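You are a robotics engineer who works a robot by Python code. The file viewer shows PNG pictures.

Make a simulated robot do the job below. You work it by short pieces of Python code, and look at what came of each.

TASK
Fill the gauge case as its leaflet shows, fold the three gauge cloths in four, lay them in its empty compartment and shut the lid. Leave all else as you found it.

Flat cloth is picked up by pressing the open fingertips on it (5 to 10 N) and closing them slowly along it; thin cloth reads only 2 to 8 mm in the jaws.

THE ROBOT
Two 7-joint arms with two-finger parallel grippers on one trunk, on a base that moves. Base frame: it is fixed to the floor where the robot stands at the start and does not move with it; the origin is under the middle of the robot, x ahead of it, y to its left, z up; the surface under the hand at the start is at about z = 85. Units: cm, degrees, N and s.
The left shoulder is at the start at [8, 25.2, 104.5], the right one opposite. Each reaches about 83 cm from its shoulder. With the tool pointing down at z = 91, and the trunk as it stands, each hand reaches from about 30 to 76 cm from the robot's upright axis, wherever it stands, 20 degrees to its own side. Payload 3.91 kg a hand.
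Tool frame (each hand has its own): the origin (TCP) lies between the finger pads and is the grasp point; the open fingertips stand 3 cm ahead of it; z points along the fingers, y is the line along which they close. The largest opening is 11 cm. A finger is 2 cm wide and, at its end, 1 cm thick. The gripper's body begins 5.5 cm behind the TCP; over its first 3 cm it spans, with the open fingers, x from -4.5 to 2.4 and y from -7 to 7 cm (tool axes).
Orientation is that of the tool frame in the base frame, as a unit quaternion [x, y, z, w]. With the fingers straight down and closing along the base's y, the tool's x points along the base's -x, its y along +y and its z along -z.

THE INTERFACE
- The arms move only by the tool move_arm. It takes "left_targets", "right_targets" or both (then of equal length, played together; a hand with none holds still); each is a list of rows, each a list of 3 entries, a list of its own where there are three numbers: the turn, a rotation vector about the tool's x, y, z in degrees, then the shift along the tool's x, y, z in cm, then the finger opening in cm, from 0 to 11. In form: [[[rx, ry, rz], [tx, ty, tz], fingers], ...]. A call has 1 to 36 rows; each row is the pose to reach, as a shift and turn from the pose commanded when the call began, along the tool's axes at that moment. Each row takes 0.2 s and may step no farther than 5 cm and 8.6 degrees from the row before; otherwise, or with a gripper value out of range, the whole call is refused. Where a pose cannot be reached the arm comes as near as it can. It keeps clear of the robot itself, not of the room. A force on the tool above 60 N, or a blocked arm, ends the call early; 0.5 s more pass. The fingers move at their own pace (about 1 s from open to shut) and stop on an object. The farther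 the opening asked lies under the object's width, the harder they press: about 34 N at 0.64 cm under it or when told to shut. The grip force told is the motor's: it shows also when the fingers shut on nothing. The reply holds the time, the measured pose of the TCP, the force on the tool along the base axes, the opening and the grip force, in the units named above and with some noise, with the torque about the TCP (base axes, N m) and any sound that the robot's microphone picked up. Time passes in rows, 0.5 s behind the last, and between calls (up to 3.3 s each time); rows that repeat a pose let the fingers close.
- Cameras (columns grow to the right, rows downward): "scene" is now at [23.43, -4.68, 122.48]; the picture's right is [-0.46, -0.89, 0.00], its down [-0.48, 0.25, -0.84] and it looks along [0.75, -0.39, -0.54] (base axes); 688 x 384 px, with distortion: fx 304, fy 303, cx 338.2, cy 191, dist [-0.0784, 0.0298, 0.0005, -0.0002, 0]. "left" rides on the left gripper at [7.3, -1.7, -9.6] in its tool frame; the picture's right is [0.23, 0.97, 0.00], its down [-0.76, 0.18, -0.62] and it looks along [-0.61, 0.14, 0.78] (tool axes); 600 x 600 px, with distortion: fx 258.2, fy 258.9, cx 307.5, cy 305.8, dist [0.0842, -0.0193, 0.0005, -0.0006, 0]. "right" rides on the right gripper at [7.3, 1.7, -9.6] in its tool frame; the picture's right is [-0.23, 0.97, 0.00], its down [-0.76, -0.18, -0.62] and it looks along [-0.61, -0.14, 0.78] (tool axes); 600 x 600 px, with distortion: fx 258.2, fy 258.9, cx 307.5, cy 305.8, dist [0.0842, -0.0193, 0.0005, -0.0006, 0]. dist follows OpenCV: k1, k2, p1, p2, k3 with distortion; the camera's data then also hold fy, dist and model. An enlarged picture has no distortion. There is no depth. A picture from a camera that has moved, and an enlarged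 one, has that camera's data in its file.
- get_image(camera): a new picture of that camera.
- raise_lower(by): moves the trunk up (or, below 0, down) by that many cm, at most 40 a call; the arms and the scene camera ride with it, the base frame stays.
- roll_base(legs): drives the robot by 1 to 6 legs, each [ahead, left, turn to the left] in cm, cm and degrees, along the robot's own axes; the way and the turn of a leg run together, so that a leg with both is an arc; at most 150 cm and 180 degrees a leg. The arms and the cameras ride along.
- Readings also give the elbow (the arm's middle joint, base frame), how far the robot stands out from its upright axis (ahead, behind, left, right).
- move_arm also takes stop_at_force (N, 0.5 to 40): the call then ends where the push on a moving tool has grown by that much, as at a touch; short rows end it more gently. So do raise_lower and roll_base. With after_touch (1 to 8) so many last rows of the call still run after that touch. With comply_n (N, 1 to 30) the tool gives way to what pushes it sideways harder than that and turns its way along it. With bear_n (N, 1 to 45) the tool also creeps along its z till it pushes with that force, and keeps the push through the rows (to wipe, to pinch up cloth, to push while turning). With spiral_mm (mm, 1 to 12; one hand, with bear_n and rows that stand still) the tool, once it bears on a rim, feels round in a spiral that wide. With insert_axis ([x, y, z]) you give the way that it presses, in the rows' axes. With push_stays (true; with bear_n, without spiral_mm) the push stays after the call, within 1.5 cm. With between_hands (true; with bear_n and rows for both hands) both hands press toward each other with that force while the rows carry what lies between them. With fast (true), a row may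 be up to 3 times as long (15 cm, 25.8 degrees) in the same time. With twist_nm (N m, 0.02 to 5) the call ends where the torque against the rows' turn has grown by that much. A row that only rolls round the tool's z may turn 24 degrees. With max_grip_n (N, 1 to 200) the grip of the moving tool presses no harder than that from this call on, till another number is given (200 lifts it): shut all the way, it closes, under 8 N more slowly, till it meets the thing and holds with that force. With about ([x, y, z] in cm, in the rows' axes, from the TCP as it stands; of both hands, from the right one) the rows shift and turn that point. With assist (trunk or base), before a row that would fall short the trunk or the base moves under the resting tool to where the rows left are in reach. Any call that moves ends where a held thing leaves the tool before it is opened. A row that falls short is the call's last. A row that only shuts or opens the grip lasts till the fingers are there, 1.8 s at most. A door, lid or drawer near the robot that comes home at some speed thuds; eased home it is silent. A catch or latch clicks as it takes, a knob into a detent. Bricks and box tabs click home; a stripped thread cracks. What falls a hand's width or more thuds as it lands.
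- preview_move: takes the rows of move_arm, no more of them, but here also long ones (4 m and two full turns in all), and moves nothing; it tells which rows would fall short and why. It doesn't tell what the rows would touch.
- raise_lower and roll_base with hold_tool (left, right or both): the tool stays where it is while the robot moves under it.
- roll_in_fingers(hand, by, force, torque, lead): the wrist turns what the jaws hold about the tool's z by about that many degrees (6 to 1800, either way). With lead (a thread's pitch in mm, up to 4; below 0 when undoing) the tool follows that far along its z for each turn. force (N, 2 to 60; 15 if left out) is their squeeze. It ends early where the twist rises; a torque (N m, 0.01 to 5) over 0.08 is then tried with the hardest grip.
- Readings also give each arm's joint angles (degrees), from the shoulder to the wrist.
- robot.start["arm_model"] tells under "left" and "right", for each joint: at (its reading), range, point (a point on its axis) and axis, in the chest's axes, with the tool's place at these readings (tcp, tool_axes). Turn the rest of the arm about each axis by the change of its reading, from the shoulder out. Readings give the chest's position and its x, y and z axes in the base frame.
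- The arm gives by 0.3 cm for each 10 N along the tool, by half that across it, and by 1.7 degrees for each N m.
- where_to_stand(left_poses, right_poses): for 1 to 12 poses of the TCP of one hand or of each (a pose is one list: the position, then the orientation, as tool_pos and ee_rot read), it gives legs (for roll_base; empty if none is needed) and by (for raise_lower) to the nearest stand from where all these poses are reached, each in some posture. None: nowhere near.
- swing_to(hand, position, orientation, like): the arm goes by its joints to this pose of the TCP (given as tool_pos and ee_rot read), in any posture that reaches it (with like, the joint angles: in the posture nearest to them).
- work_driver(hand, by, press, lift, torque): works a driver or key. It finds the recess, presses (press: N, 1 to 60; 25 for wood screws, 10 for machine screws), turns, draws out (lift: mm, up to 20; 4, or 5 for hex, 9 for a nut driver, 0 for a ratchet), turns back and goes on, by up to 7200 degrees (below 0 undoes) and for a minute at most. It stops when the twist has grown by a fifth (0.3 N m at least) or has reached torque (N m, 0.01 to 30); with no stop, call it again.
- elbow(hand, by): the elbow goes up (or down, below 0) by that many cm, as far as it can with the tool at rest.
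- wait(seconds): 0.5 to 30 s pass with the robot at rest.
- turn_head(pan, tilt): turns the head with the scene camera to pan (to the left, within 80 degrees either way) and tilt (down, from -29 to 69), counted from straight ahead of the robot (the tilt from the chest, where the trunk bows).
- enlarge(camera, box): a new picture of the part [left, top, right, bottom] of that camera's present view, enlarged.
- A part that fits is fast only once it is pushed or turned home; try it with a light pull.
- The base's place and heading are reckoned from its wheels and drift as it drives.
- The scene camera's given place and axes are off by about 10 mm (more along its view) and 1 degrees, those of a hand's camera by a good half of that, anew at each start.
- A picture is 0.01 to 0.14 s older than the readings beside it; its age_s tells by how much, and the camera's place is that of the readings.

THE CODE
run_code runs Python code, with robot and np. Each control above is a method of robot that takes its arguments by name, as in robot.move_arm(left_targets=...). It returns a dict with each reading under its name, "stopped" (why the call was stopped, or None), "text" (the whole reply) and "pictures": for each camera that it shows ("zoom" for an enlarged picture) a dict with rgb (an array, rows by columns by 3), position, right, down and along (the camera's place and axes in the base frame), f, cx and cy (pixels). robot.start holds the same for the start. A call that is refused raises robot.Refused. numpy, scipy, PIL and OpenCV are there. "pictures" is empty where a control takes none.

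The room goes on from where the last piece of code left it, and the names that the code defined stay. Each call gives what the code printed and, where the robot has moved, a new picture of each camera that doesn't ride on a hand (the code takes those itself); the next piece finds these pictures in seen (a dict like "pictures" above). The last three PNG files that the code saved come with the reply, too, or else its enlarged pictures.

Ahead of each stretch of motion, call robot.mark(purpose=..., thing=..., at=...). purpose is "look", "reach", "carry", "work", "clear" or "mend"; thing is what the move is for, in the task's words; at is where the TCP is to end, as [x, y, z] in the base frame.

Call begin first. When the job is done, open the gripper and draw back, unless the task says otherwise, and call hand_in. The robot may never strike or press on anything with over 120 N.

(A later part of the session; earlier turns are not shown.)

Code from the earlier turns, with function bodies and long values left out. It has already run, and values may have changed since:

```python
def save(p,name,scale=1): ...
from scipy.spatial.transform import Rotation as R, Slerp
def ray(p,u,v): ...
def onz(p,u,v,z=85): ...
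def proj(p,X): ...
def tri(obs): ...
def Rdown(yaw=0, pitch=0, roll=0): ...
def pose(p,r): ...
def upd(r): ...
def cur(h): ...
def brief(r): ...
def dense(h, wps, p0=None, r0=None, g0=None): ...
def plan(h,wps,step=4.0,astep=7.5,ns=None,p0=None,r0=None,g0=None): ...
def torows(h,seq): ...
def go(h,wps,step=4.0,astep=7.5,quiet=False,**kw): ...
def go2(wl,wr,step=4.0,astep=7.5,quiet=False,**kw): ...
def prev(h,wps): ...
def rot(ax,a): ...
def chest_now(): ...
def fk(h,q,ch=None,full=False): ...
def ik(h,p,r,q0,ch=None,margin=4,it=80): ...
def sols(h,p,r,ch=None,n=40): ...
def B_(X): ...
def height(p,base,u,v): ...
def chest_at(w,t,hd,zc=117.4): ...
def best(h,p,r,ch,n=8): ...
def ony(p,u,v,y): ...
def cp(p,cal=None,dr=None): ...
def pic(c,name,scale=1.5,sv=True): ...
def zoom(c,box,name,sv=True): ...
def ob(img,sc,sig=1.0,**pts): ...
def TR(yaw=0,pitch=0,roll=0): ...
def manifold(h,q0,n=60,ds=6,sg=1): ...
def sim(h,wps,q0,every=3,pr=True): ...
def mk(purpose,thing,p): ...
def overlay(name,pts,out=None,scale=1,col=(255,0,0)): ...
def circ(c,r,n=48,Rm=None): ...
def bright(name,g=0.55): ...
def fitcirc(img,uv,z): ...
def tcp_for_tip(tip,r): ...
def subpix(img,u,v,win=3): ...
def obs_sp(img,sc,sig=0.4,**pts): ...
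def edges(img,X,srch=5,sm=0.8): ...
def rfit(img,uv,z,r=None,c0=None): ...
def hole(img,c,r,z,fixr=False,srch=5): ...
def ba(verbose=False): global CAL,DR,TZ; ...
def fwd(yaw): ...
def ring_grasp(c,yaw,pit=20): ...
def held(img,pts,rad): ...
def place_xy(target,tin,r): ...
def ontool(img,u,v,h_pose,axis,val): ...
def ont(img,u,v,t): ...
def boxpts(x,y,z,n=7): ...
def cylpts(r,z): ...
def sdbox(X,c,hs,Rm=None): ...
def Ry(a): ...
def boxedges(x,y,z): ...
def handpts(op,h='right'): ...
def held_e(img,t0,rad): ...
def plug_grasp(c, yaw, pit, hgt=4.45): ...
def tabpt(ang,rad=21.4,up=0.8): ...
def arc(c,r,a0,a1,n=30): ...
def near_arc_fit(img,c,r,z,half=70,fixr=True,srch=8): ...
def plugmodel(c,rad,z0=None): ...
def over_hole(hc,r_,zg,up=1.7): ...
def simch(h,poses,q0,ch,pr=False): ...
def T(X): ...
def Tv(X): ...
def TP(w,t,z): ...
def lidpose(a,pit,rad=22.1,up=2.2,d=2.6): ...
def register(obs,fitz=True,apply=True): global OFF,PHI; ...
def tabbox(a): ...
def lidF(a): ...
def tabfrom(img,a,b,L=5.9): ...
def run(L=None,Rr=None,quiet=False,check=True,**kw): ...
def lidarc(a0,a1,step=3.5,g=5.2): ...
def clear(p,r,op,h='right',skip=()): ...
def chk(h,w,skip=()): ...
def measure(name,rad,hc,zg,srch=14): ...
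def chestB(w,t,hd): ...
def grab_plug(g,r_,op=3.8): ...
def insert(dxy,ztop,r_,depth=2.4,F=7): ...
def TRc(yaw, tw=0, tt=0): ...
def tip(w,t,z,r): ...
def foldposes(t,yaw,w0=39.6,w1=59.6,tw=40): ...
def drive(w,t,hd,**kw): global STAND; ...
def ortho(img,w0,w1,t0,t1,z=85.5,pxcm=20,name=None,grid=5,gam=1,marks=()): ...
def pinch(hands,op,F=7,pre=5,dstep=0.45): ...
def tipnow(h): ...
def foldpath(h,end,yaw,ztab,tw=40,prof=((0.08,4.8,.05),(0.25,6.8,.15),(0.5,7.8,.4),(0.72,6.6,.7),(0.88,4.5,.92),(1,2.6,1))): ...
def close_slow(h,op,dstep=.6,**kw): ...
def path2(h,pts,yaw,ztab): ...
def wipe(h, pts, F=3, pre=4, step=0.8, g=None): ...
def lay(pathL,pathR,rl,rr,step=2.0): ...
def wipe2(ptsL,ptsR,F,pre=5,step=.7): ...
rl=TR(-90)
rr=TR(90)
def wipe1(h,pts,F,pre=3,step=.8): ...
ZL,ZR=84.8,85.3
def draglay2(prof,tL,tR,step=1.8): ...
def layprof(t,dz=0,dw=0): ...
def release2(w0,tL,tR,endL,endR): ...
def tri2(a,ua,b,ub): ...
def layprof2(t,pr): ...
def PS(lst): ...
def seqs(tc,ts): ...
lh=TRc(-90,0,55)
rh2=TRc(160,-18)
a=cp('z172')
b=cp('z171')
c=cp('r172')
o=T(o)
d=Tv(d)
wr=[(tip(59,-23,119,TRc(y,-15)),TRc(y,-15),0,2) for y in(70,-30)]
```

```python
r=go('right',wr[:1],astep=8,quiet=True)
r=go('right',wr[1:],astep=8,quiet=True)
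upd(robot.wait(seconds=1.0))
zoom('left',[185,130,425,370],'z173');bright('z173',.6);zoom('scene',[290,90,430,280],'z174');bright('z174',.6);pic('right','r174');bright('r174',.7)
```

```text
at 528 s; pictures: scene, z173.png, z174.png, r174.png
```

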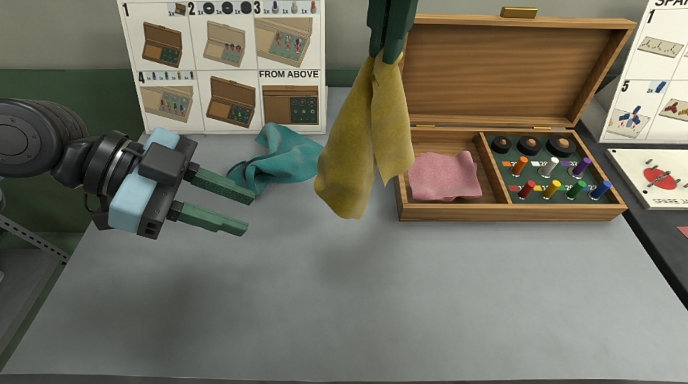

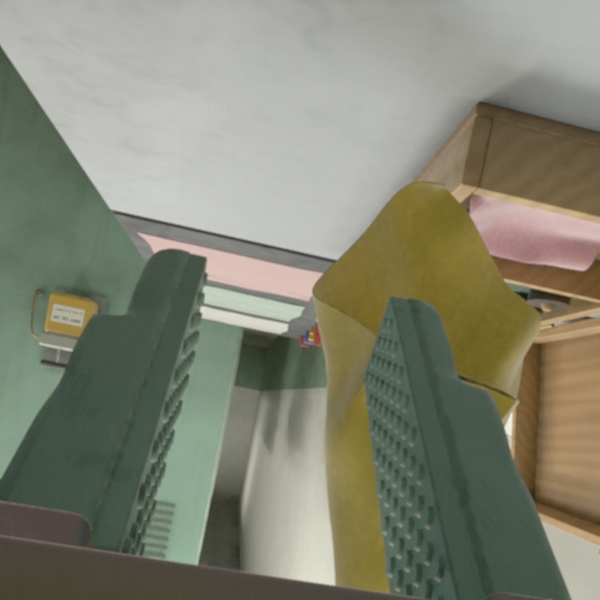

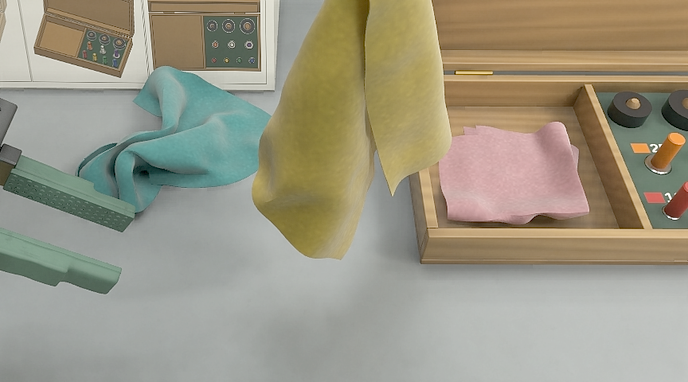

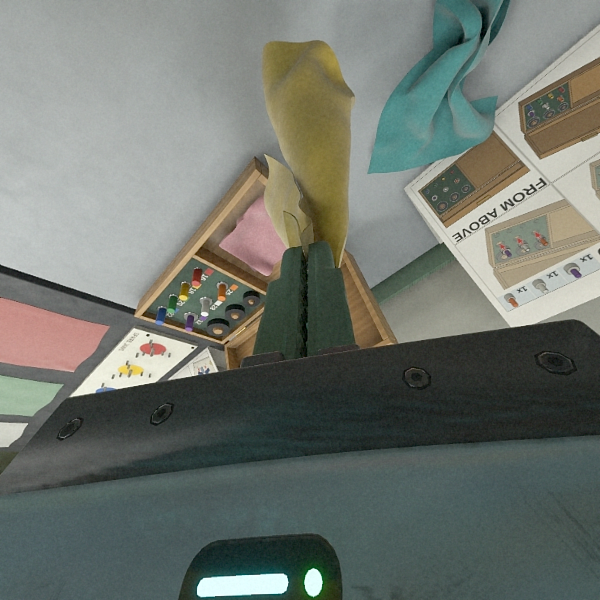

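```python
a=cp('z174');b=cp('z173');c=cp('r174')
print('C3',tri2(a,(393,196),c,(264,154)))
print('lobe bottom near',tri2(a,(341,259),c,(266,42)),tri2(a,(341,259),b,(315,292)))
print('lobe',tri2(a,(312,257),c,(322,41)),tri2(a,(253,200),c,(354,96)),tri2(a,(253,200),b,(518,401)))
print('edge',tri2(a,(366,95),c,(283,213)))
o,d=ray(a,451,140);o=T(o);d=Tv(d);print([np.round(o+d*(z-o[2])/d[2],1).tolist() for z in(96,98,100,102)])
```

```text
C3 (array([ 59.6, -25.3,  99.8]), np.float64(0.36))
lobe bottom near (array([ 54.9, -20.5,  99.1]), np.float64(2.01)) (array([ 55.6, -21.6,  98. ]), np.float64(0.22))
lobe (array([ 58.7, -17.7,  94. ]), np.float64(4.01)) (array([ 66. , -14.9,  90.6]), np.float64(1.02)) (array([ 60.7, -14.9, 100.3]), np.float64(3.44))
edge (array([ 59.6, -23.7, 110.2]), np.float64(3.04))
[[68.5, -31.1, 96.0], [66.6, -30.4, 98.0], [64.8, -29.8, 100.0], [62.9, -29.2, 102.0]]
at 528 s; pictures: none, as the robot has not moved
```

```python
lh2=TRc(-90,0,72)
r=go2([(tip(55,-10,101,TRc(-90,0,64)),TRc(-90,0,64),3.2,1)],[(tip(59,-23,119,TRc(70,-16)),TRc(70,-16),0,2)],astep=8,quiet=True)
r=go2([(tip(55,-12,100.7,lh2),lh2,3.2,1)],[(tip(59,-23,119,TRc(170,-18)),TRc(170,-18),0,2)],astep=8,quiet=True)
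upd(robot.wait(seconds=1.0))
zoom('left',[205,130,405,330],'z175');bright('z175',.6);zoom('scene',[310,130,440,270],'z176');bright('z176',.6);pic('right','r176');bright('r176',.7)
```

```text
at 536 s; pictures: scene, z175.png, z176.png, r176.png
```

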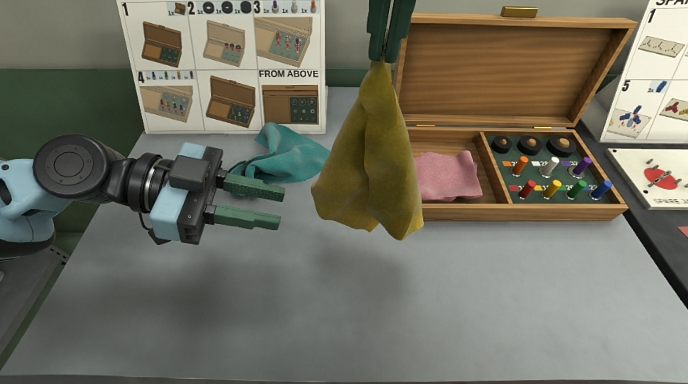

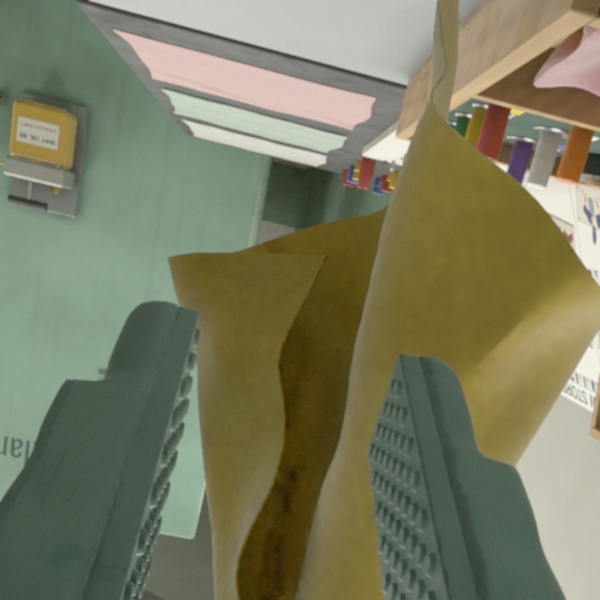

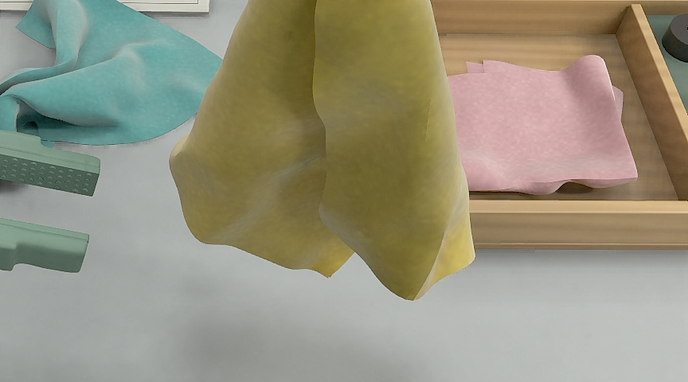

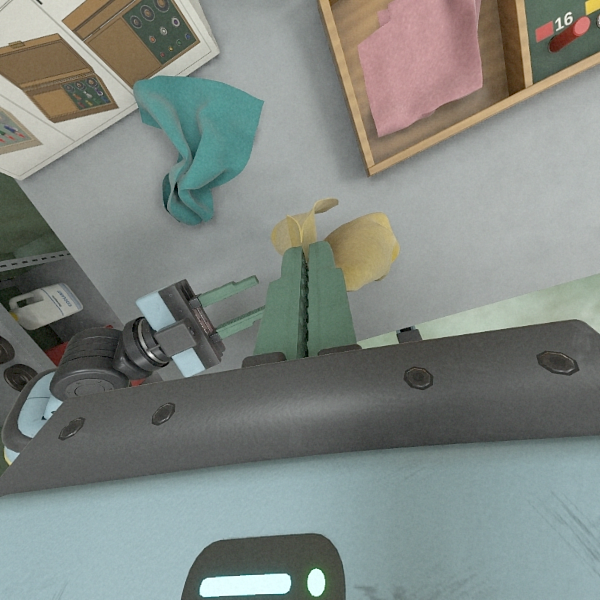

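```python
a=cp('z176');b=cp('z175')
def bestmatch(b,ub,a,poly):
    best=None
    for p0,p1 in zip(poly[:-1],poly[1:]):
        for s in np.linspace(0,1,25):
            u=np.array(p0)*(1-s)+np.array(p1)*s;x,e=tri2(a,u,b,ub)
            if best is None or e<best[1]: best=(x,e,u.round())
    return best
edge=[(317,0),(314,60),(315,105),(326,132),(326,175),(320,205),(321,220),(355,252),(395,292),(413,300)]
for ub in [(326,255),(300,308),(280,360),(283,440),(250,520),(240,253),(168,257)]: print(ub,bestmatch(b,ub,a,edge))
lobe=[(245,0),(215,80),(185,135),(169,158),(185,215),(203,242),(280,266),(330,277)]
for ub in [(435,110),(385,210),(360,330),(340,430)]:
    o,d=ray(b,*ub);o=T(o);d=Tv(d);print(ub,[np.round(o+d*(t_-o[1])/d[1],1).tolist() for t_ in(-16,-19,-22)])
print(tipnow('left'),T(b['position']))
```

```text
(326, 255) (array([ 56.1, -22.8,  98.7]), np.float64(0.01), array([325., 224.]))
(300, 308) (array([ 55.7, -22.5, 100.3]), np.float64(0.01), array([321., 214.]))
(280, 360) (array([ 55.4, -22.4, 101.9]), np.float64(0.02), array([321., 199.]))
(283, 440) (array([ 55.9, -22.4, 104.4]), np.float64(0.02), array([326., 157.]))
(250, 520) (array([ 55.4, -22.1, 107.1]), np.float64(0.01), array([324., 126.]))
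(240, 253) (array([ 53.6, -24.6,  99.2]), np.float64(0.02), array([367., 264.]))
(168, 257) (array([ 51.3, -26.4, 100. ]), np.float64(0.1), array([413., 300.]))
(435, 110) [[57.1, -16.0, 95.5], [57.6, -19.0, 95.0], [58.1, -22.0, 94.5]]
(385, 210) [[56.5, -16.0, 97.5], [57.0, -19.0, 97.3], [57.4, -22.0, 97.2]]
(360, 330) [[56.6, -16.0, 100.0], [57.0, -19.0, 100.3], [57.5, -22.0, 100.6]]
(340, 430) [[56.6, -16.0, 102.3], [57.1, -19.0, 103.0], [57.6, -22.0, 103.6]]
[ 54.97 -11.92 100.73] [53.9   1.56 98.39]
at 536 s; pictures: none, as the robot has not moved
```

```python
lh3=R.from_euler('z',6,degrees=True)*TRc(-90,0,72)
print(Tv(lh3.apply([0,0,1])))
mk('mend','yellow gauge cloth',tip(55.3,-25.6,99.9,lh3))
r=go('left',[(tip(54.4,-17.5,100.6,lh3),lh3,3.2,2),(tip(54.95,-22.0,100.3,lh3),lh3,3.2,1.0)],quiet=True)
zoom('left',[205,150,405,350],'z177');bright('z177',.6);zoom('scene',[310,130,440,270],'z178');bright('z178',.6)
```

```text
[ 0.1  -0.95 -0.31]
at 539 s; pictures: scene, z177.png, z178.png
```

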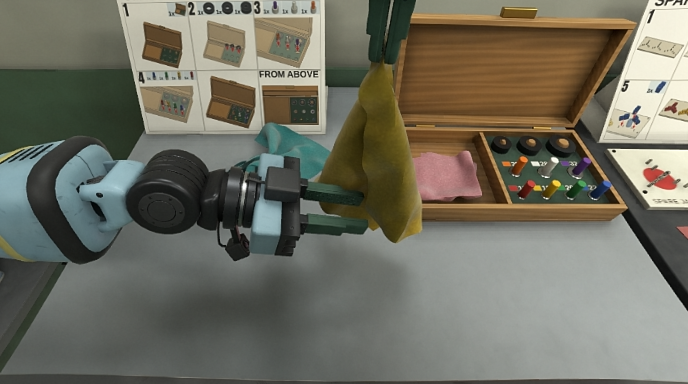

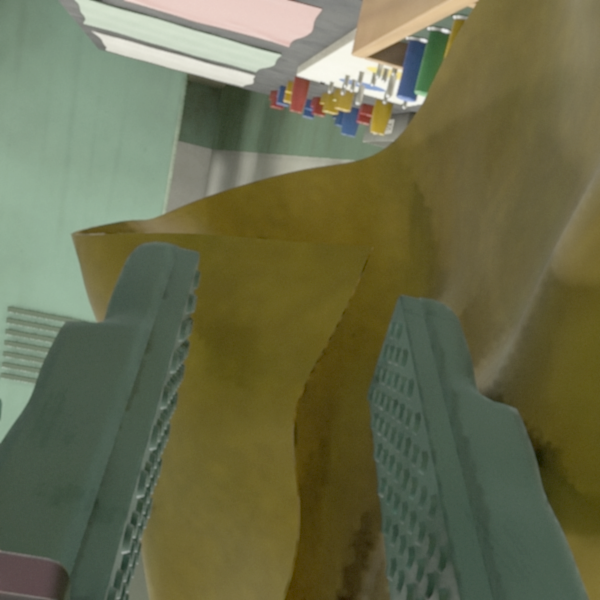

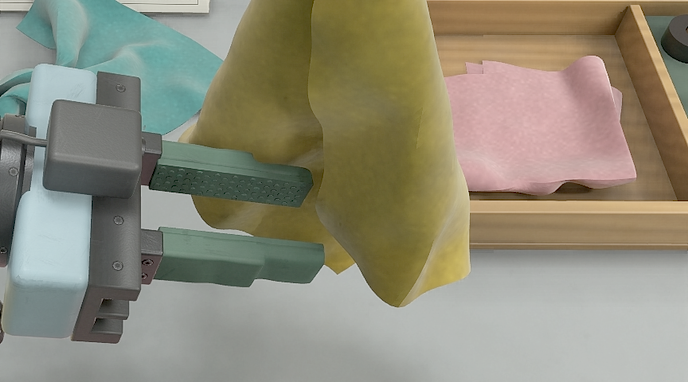

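```python
r=go('left',[(tip(55.1,-25.2,100.0,lh3),lh3,3.2,.9)],quiet=True)
zoom('left',[205,150,405,350],'z179');bright('z179',.6)
close_slow('left',3.2,dstep=.8)
zoom('left',[205,150,405,350],'z180');bright('z180',.6);zoom('scene',[310,130,440,270],'z181');bright('z181',.6)
```

```text
left w 0.18 g 17.6 F [2.7, -1.1, -1.8] None
at 548 s; pictures: scene, z179.png, z180.png, z181.png
```

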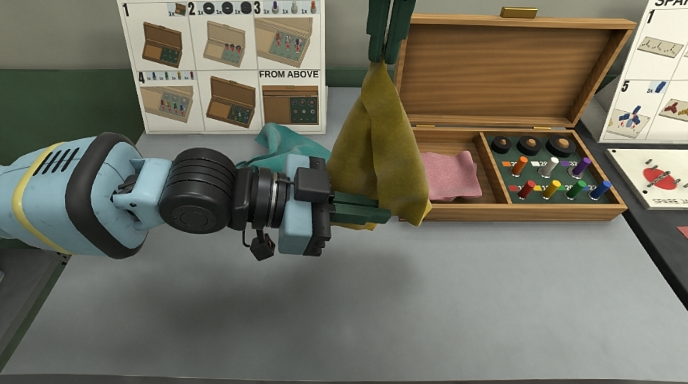

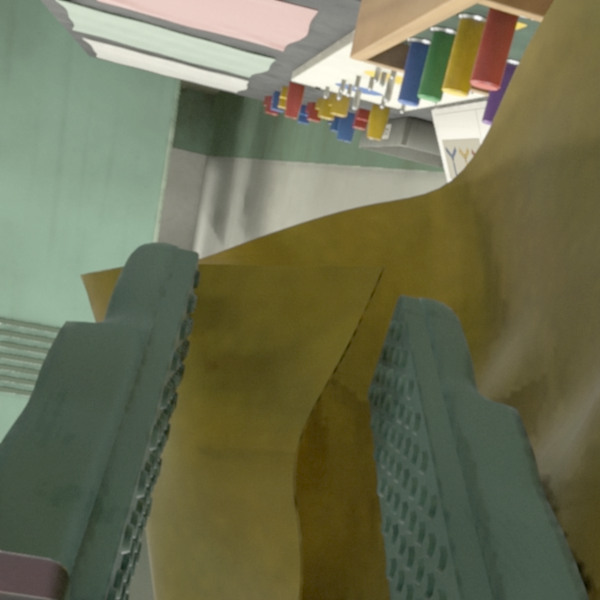

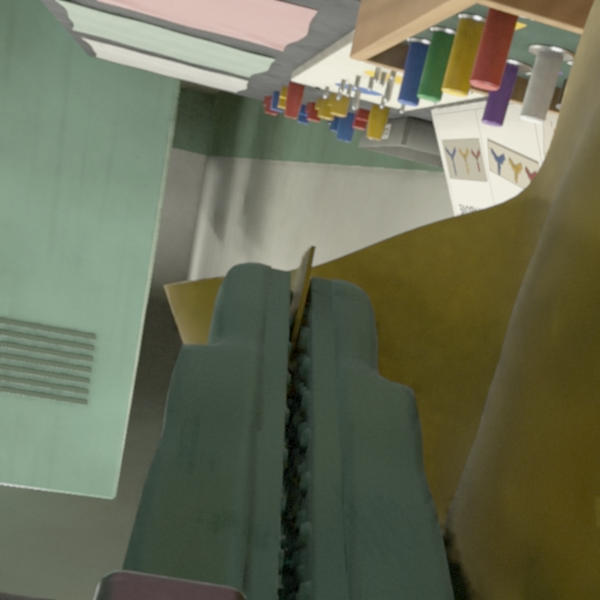

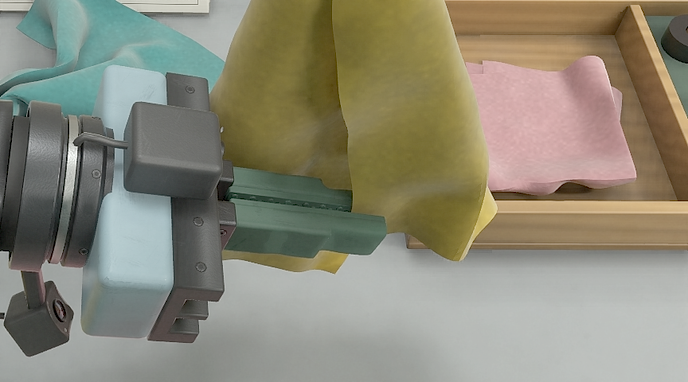

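```python
wl=[];wr=[]
for k,(th,M,d) in enumerate([(15,(56.5,-23.5,110),9.6),(40,(55,-21.5,111),9.8),(65,(52.5,-18.5,111.5),10.0),(90,(49,-16.3,111.5),10.25)]):
    s=th/90;u=np.array([-0.18*(1-s),np.sin(np.radians(th)),-np.cos(np.radians(th))]);u/=np.linalg.norm(u)
    a=R.from_euler('z',6*(1-s),degrees=True)*TRc(-90,6*s,72*(1-s));b=TRc(170-80*min(1,s*1.3),-18+24*s)
    pl=np.array(M)+d*u;pr=np.array(M)-d*u
    wl.append((tip(*(pl-[0,0,.5*s]),a),a,0,2.2));wr.append((tip(*pr,b),b,0,2.2))
mk('mend','yellow gauge cloth',wr[-1][0])
r=go2(wl,wr,quiet=True);print(r['left_gripper_width'],r['right_gripper_width'],tipnow('left'),tipnow('right'))
pic('left','l182');bright('l182',.7);pic('right','r182');bright('r182',.7)
```

```text
0.18 0.2 [ 48.98  -6.04 111.1 ] [ 48.99 -26.57 111.46]
at 553 s; pictures: scene, l182.png, r182.png
```

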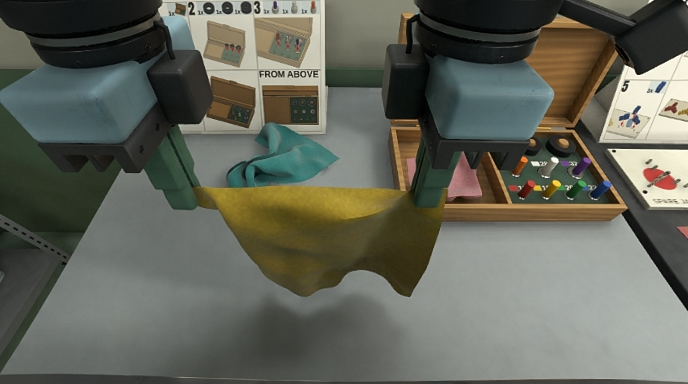

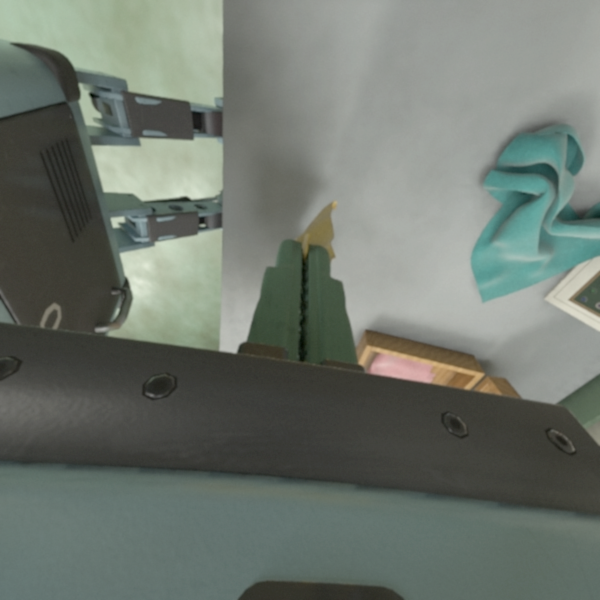

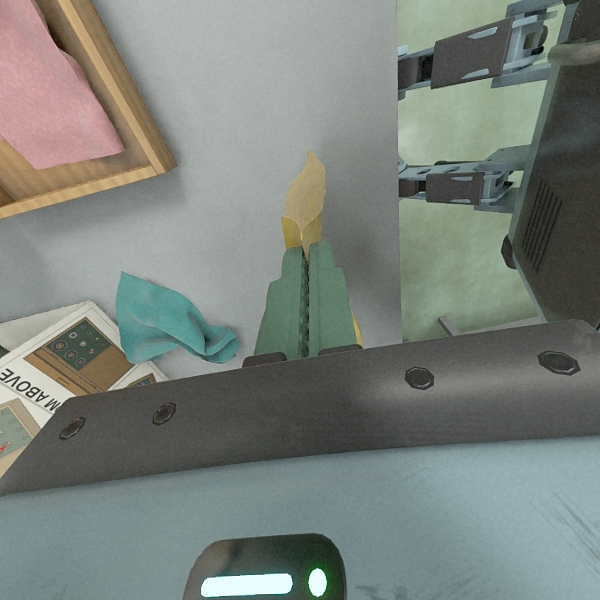

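```python
zoom('scene',[170,165,470,315],'z183');bright('z183',.65);zoom('left',[255,180,375,300],'z184');bright('z184',.6)
```

```text
at 553 s; pictures: z183.png, z184.png
```

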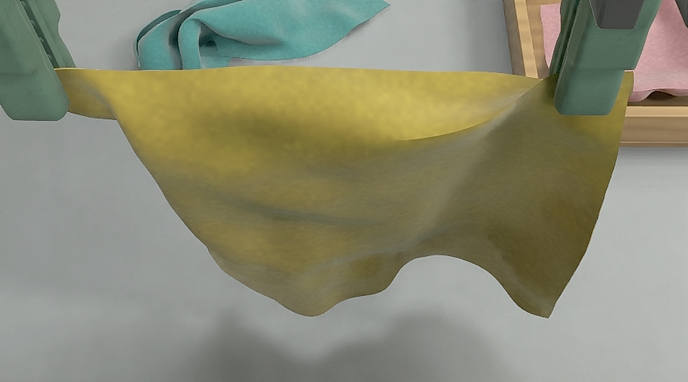

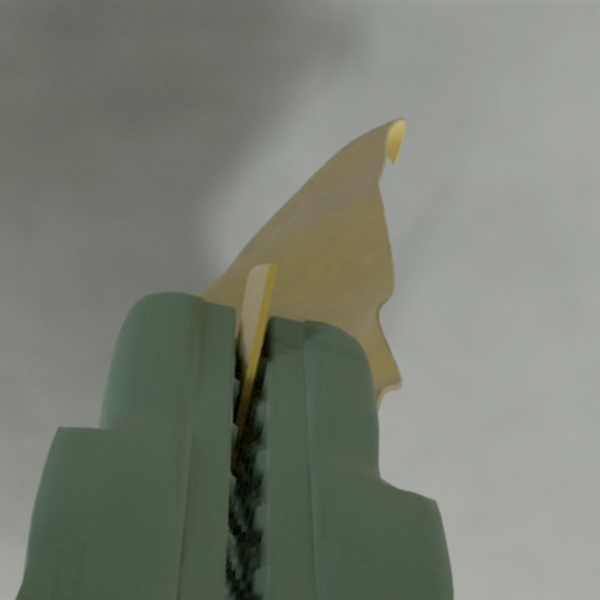

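```python
prof=[(45,110.5,8,-18),(44.6,108,8,-22),(48,104,8,-22),(55,97.5,8,-22),(62,91.5,6,-22),(67.5,88.2,2,-20)]
wl=[(tip(w_,-6.0,z-.5-.8*(i/5),TRc(-90,tw,tt)),TRc(-90,tw,tt),0,2.0) for i,(w_,z,tw,tt) in enumerate(prof)]
wr=[(tip(w_-2.2*(i/5),-26.3,z,TRc(90,tw)),TRc(90,tw),0,2.0) for i,(w_,z,tw,tt) in enumerate(prof)]
mk('mend','yellow gauge cloth',wr[-1][0])
r=go2(wl,wr,quiet=True);print(r['left_gripper_width'],r['right_gripper_width'],tipnow('left'),tipnow('right'))
zoom('scene',[225,160,445,350],'z185');bright('z185',.75);pic('left','l185');bright('l185',.7);pic('right','r185');bright('r185',.7)
```

```text
0.18 0.2 [67.55 -6.15 86.86] [ 65.34 -26.28  88.21]
at 558 s; pictures: scene, z185.png, l185.png, r185.png
```

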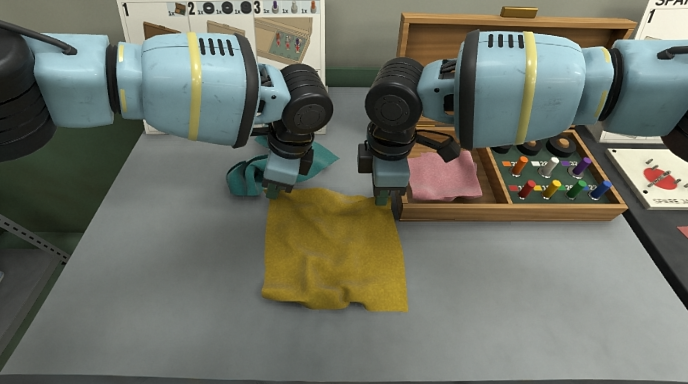

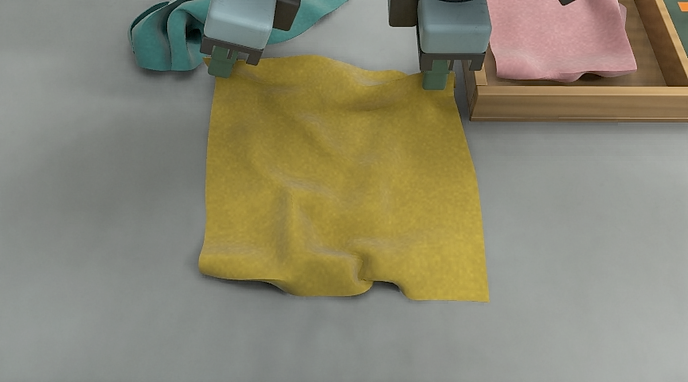

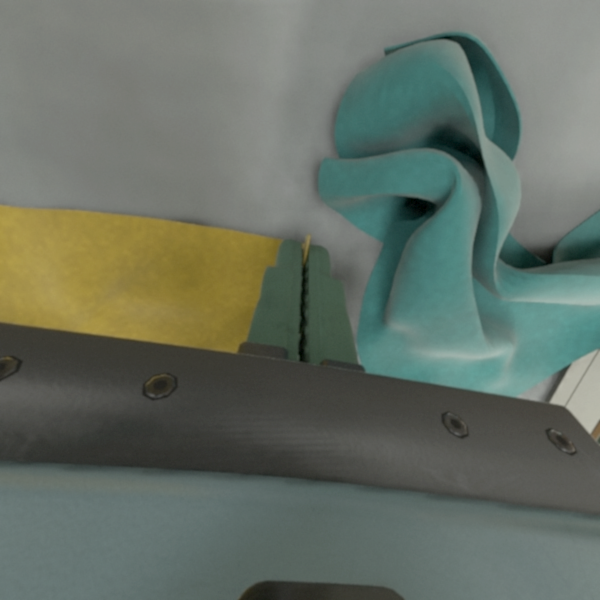

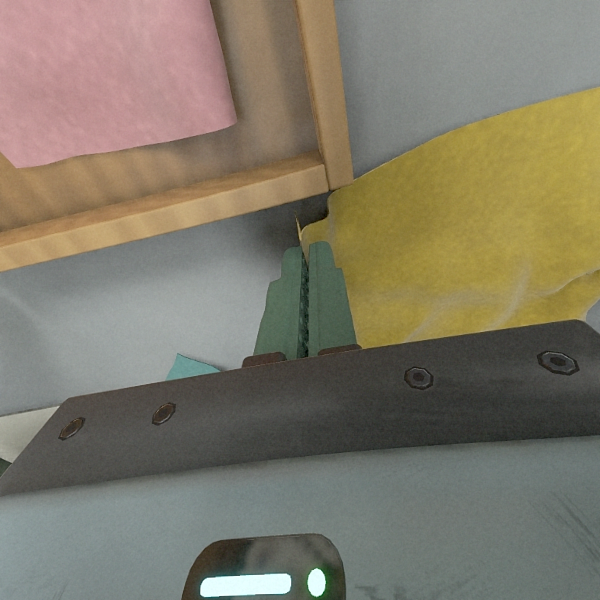

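```python
a=TRc(-90,10,-15);b=TRc(90,0)
r=go2([(tip(70.2,-6.0,ZL+1.6,a),a,0,1.0)],[(tip(68.3,-26.1,ZR+2.0,b),b,0,1.0)],quiet=True)
mk('clear','yellow gauge cloth',tip(58,-27,ZR+7,rr))
wl=[(tip(70.4,-6.0,ZL+1.7,a),a,1.2,.3),(tip(70.4,-5.8,ZL+5.5,a),a,1.6,2),(tip(60,-1,ZL+8,rl),rl,3.8,3)]
wr=[(tip(68.3,-26.1,ZR+2.1,b),b,1.6,.3),(tip(68.3,-26.1,ZR+6,b),b,2.0,2),(tip(58,-31,ZR+8,rr),rr,3.8,3)]
r=go2(wl,wr,quiet=True)
zoom('scene',[225,160,445,350],'z186');bright('z186',.75);ortho('z186',42,76,-34,2,z=85.5,pxcm=28,gam=.8,grid=2)
```

```text
at 561 s; pictures: scene, z186.png, o_z186.png
```

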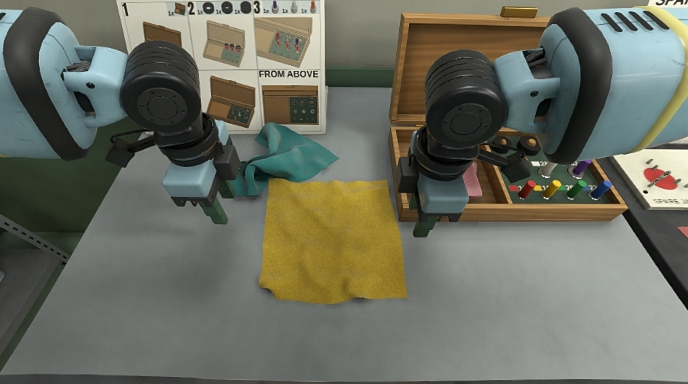

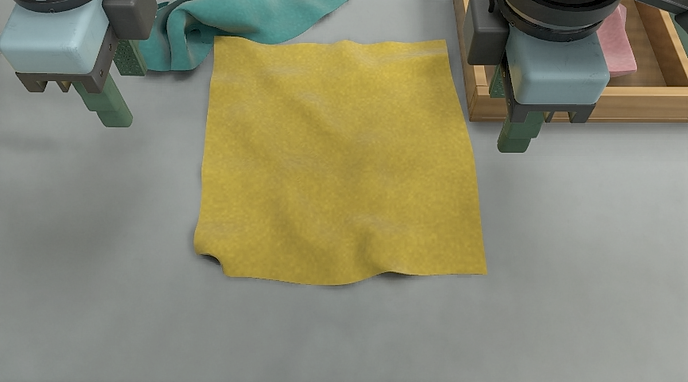

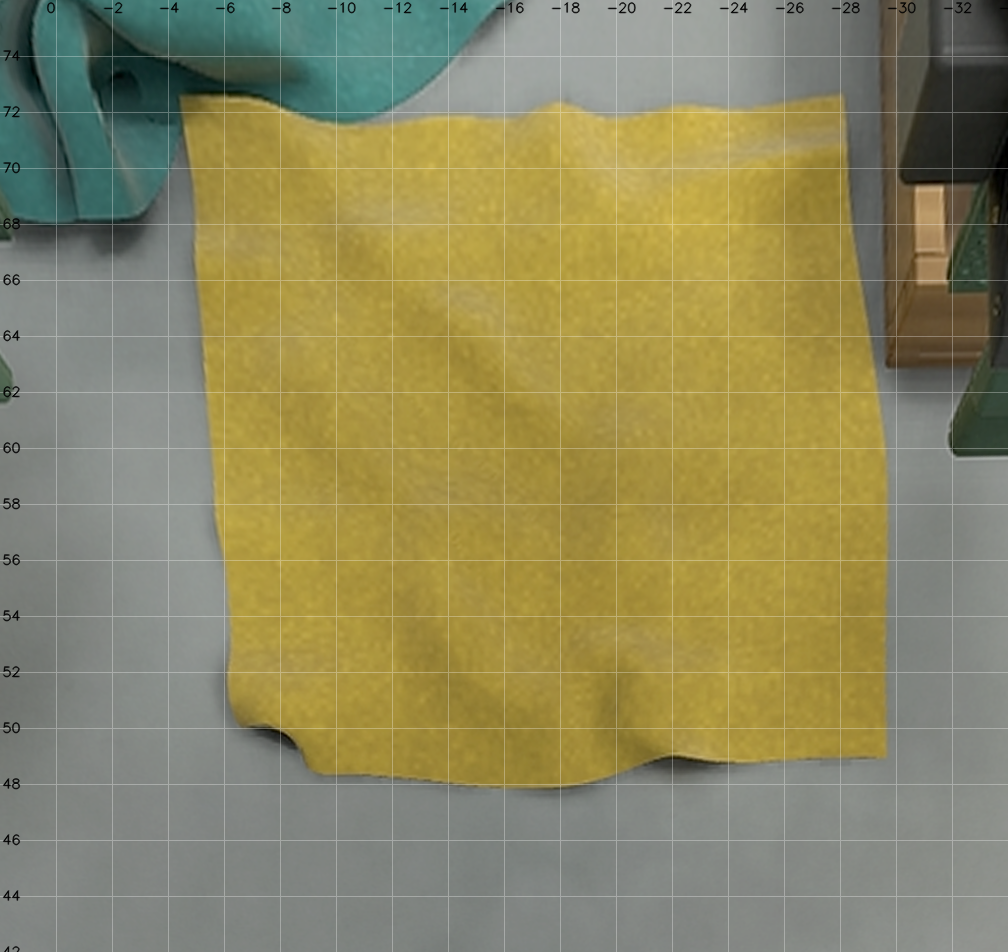

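```python
ln=TR(4);rf=TR(184)
mk('reach','yellow gauge cloth',tip(69.7,-16.5,ZR+.7,rf))
wl=[(tip(51,-9,ZL+7,TR(-45)),TR(-45),3.8,3),(tip(50.3,-16.5,ZL+5,ln),ln,3.8,3),(tip(50.3,-17.9,ZL+2.8,ln),ln,3.8,2)]
wr=[(tip(67,-26,ZR+9,TR(137)),TR(137),3.8,3),(tip(69.7,-17.5,ZR+6,rf),rf,3.8,3),(tip(69.7,-16.5,ZR+2.8,rf),rf,3.8,2)]
r=go2(wl,wr,quiet=True)
pic('left','l187',sv=False);pic('right','r187',sv=False)
ortho('l187',42,62,-34,0,z=85.05,pxcm=28,gam=.8,grid=2,marks=[tipnow('left')])
ortho('r187',58,78,-34,0,z=85.5,pxcm=28,gam=.8,grid=2,marks=[tipnow('right')])
print(tipnow('left'),tipnow('right'))
```

```text
[ 50.23 -17.86  87.59] [ 69.71 -16.5   88.09]
at 565 s; pictures: scene, o_l187.png, o_r187.png
```

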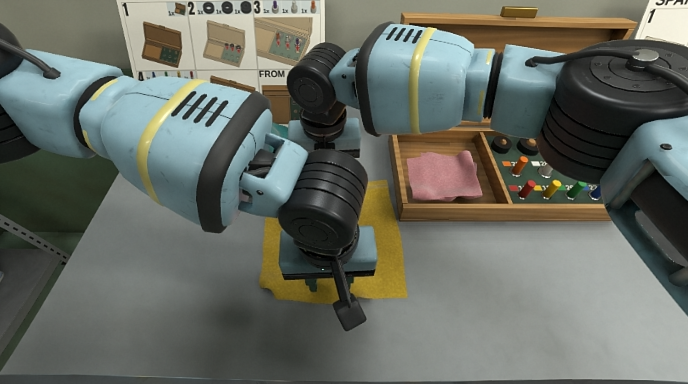

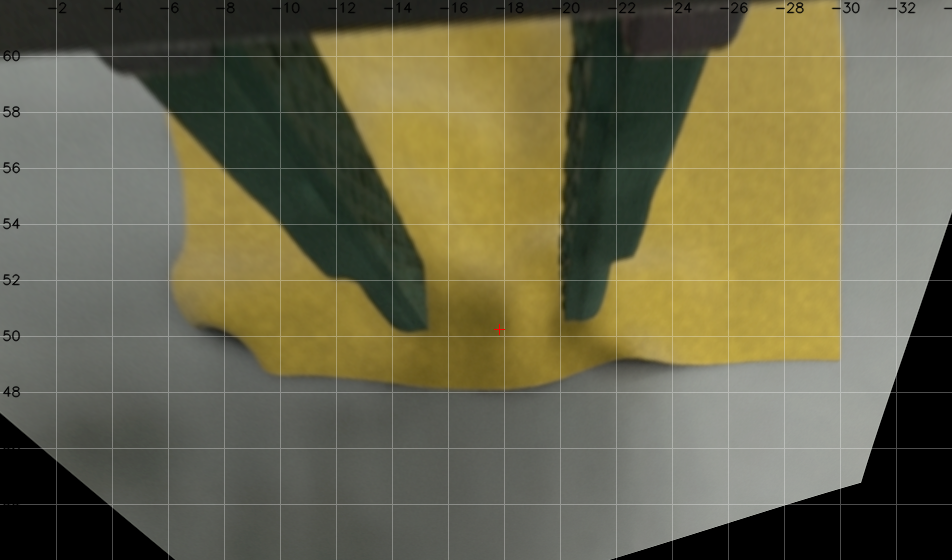

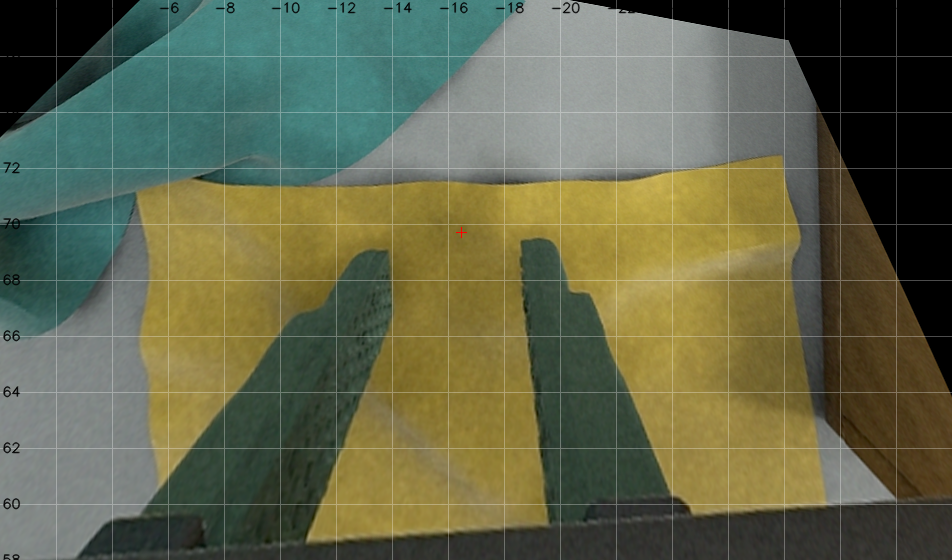

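```python
r=go2([(tip(50.25,-18.2,ZL+.85,ln),ln,4.0,1.2)],[(tip(69.45,-16.7,ZR+.7,rf),rf,4.0,1.2)],quiet=True)
r=pinch(['left','right'],4.0,F=7)
pic('left','l188');pic('right','r188')
```

```text
left tip [ 50.19 -18.24  84.81] w 0.2 g 34.6 F [0.3, 0.0, 7.2]
right tip [ 69.39 -16.68  85.29] w 0.2 g 33.8 F [0.8, 0.2, 6.5]
None ['stops so far: 1']
at 571 s; pictures: scene, l188.png, r188.png
```

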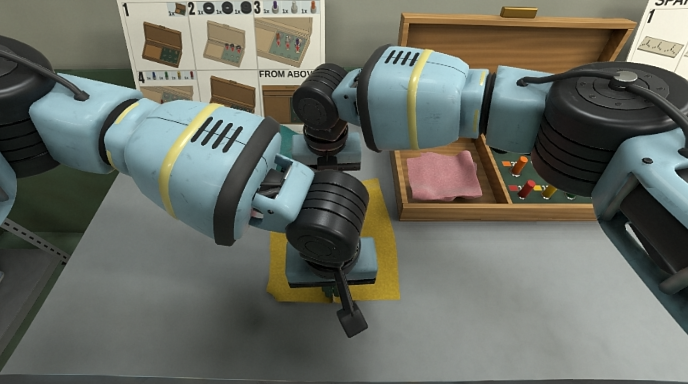

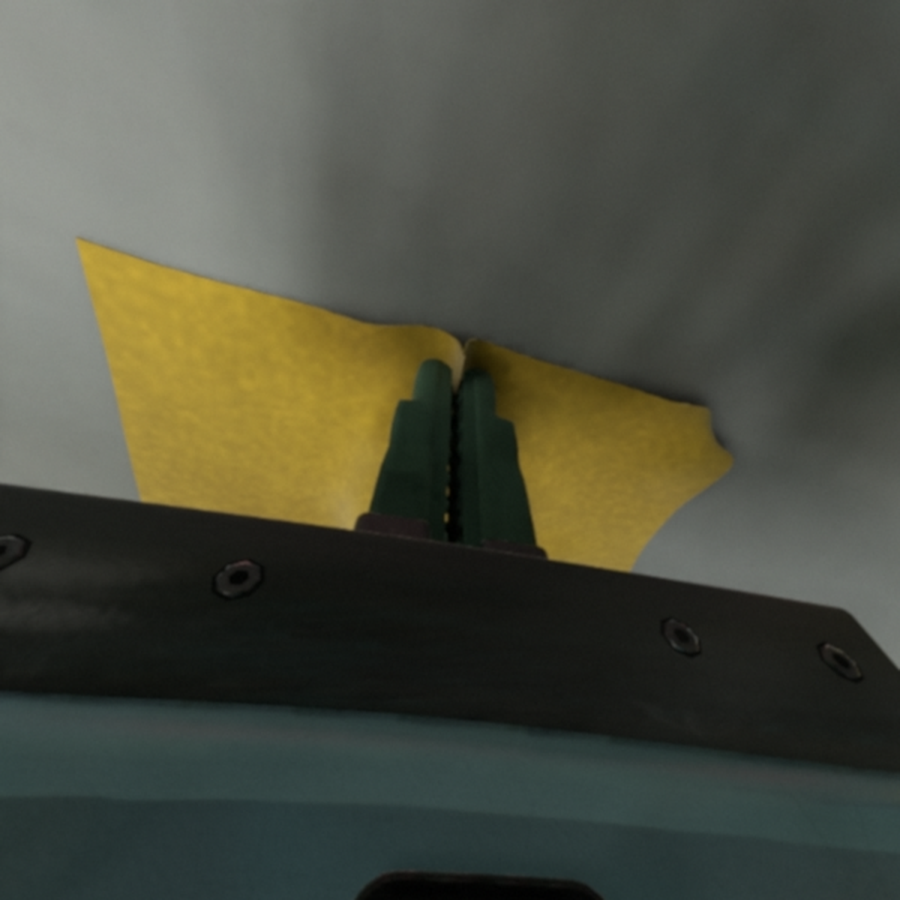

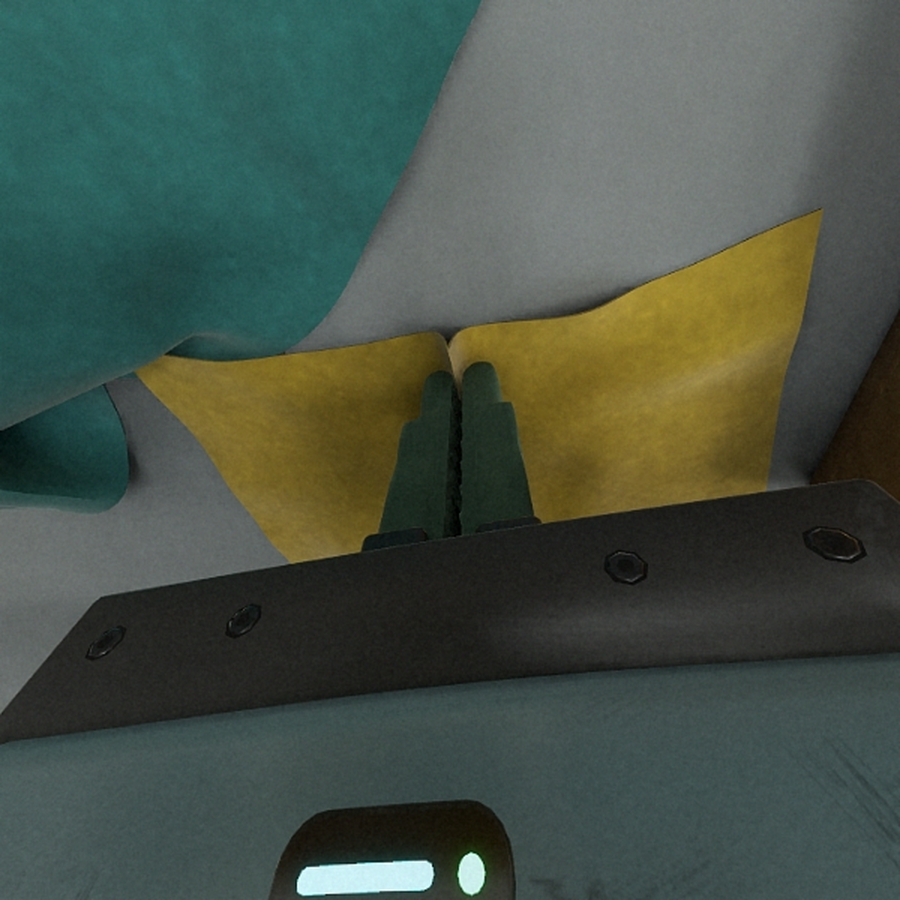

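```python
l0=TR(0);r180=TR(180)
mk('work','yellow gauge cloth',tip(67.4,-25,ZR+14.5,r180))
wl=[(tip(50,-18.3,ZL+3,ln),ln,0,1.5),(tip(48.8,-19.8,ZL+9.5,ln),ln,0,2),(tip(47.6,-25,ZL+14.5,l0),l0,0,2)]
wr=[(tip(69.3,-16.9,ZR+3,rf),rf,0,1.5),(tip(68.4,-19,ZR+9.5,rf),rf,0,2),(tip(67.4,-25,ZR+14.5,r180),r180,0,2)]
r=go2(wl,wr,quiet=True);print(r['left_gripper_width'],r['right_gripper_width'])
zoom('left',[215,110,415,310],'z189');bright('z189',.7);zoom('right',[205,110,405,310],'z190');bright('z190',.7)
```

```text
0.2 0.2
at 575 s; pictures: scene, z189.png, z190.png
```

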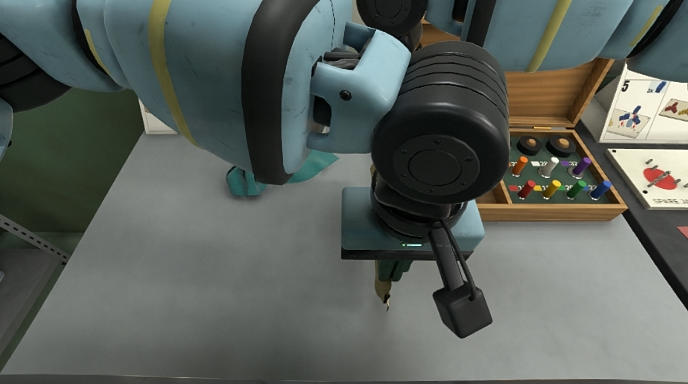

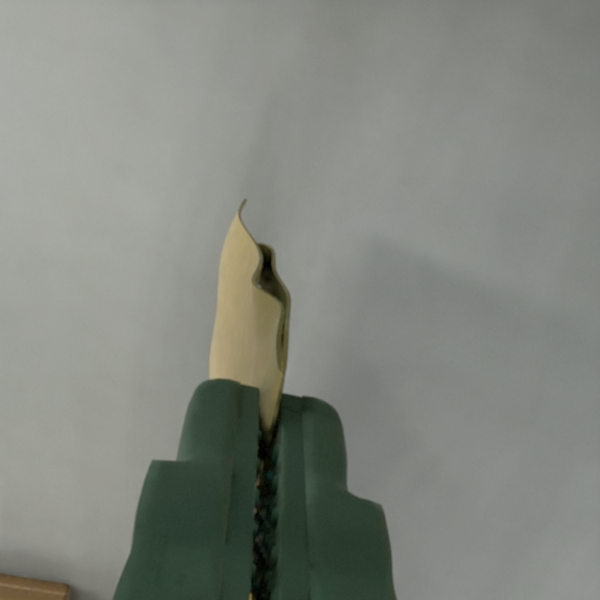

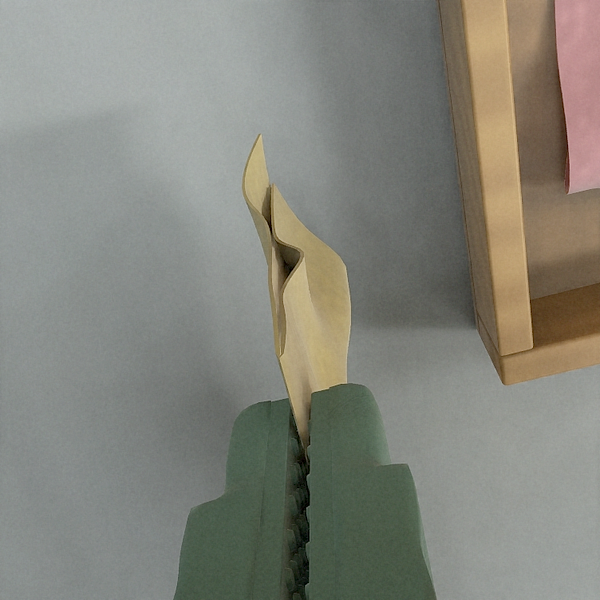

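```python
zoom('left',[270,165,335,230],'z191');bright('z191',.6);zoom('scene',[365,270,405,320],'z192');bright('z192',.6)
```

```text
at 575 s; pictures: z191.png, z192.png
```

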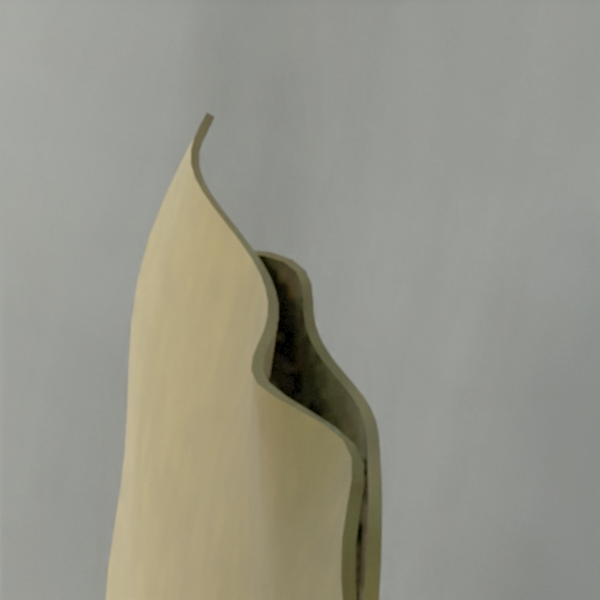

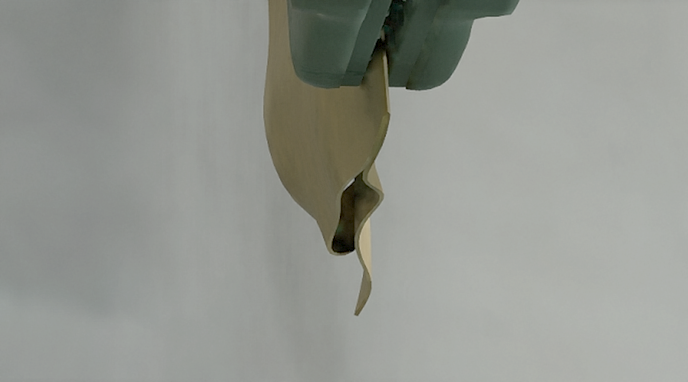

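```python
def draglayT(prof,wL,wR,step=1.8):
    wl=[];wr=[]
    for t_,z,tt in prof:
        a=TRc(0,0,tt);b=TRc(180,0,tt)
        wl.append((tip(wL,t_,ZL+z,a),a,0,step));wr.append((tip(wR,t_,ZR+z,b),b,0,step))
    return go2(wl,wr,quiet=True)
r=draglayT([(-25,11.2,0),(-23.2,10.3,0),(-21,9.6,2)],47.6,67.4,step=1.2)
zoom('left',[200,100,400,300],'z193');bright('z193',.6);zoom('scene',[320,260,420,345],'z194');bright('z194',.6)
```

```text
at 577 s; pictures: scene, z193.png, z194.png
```

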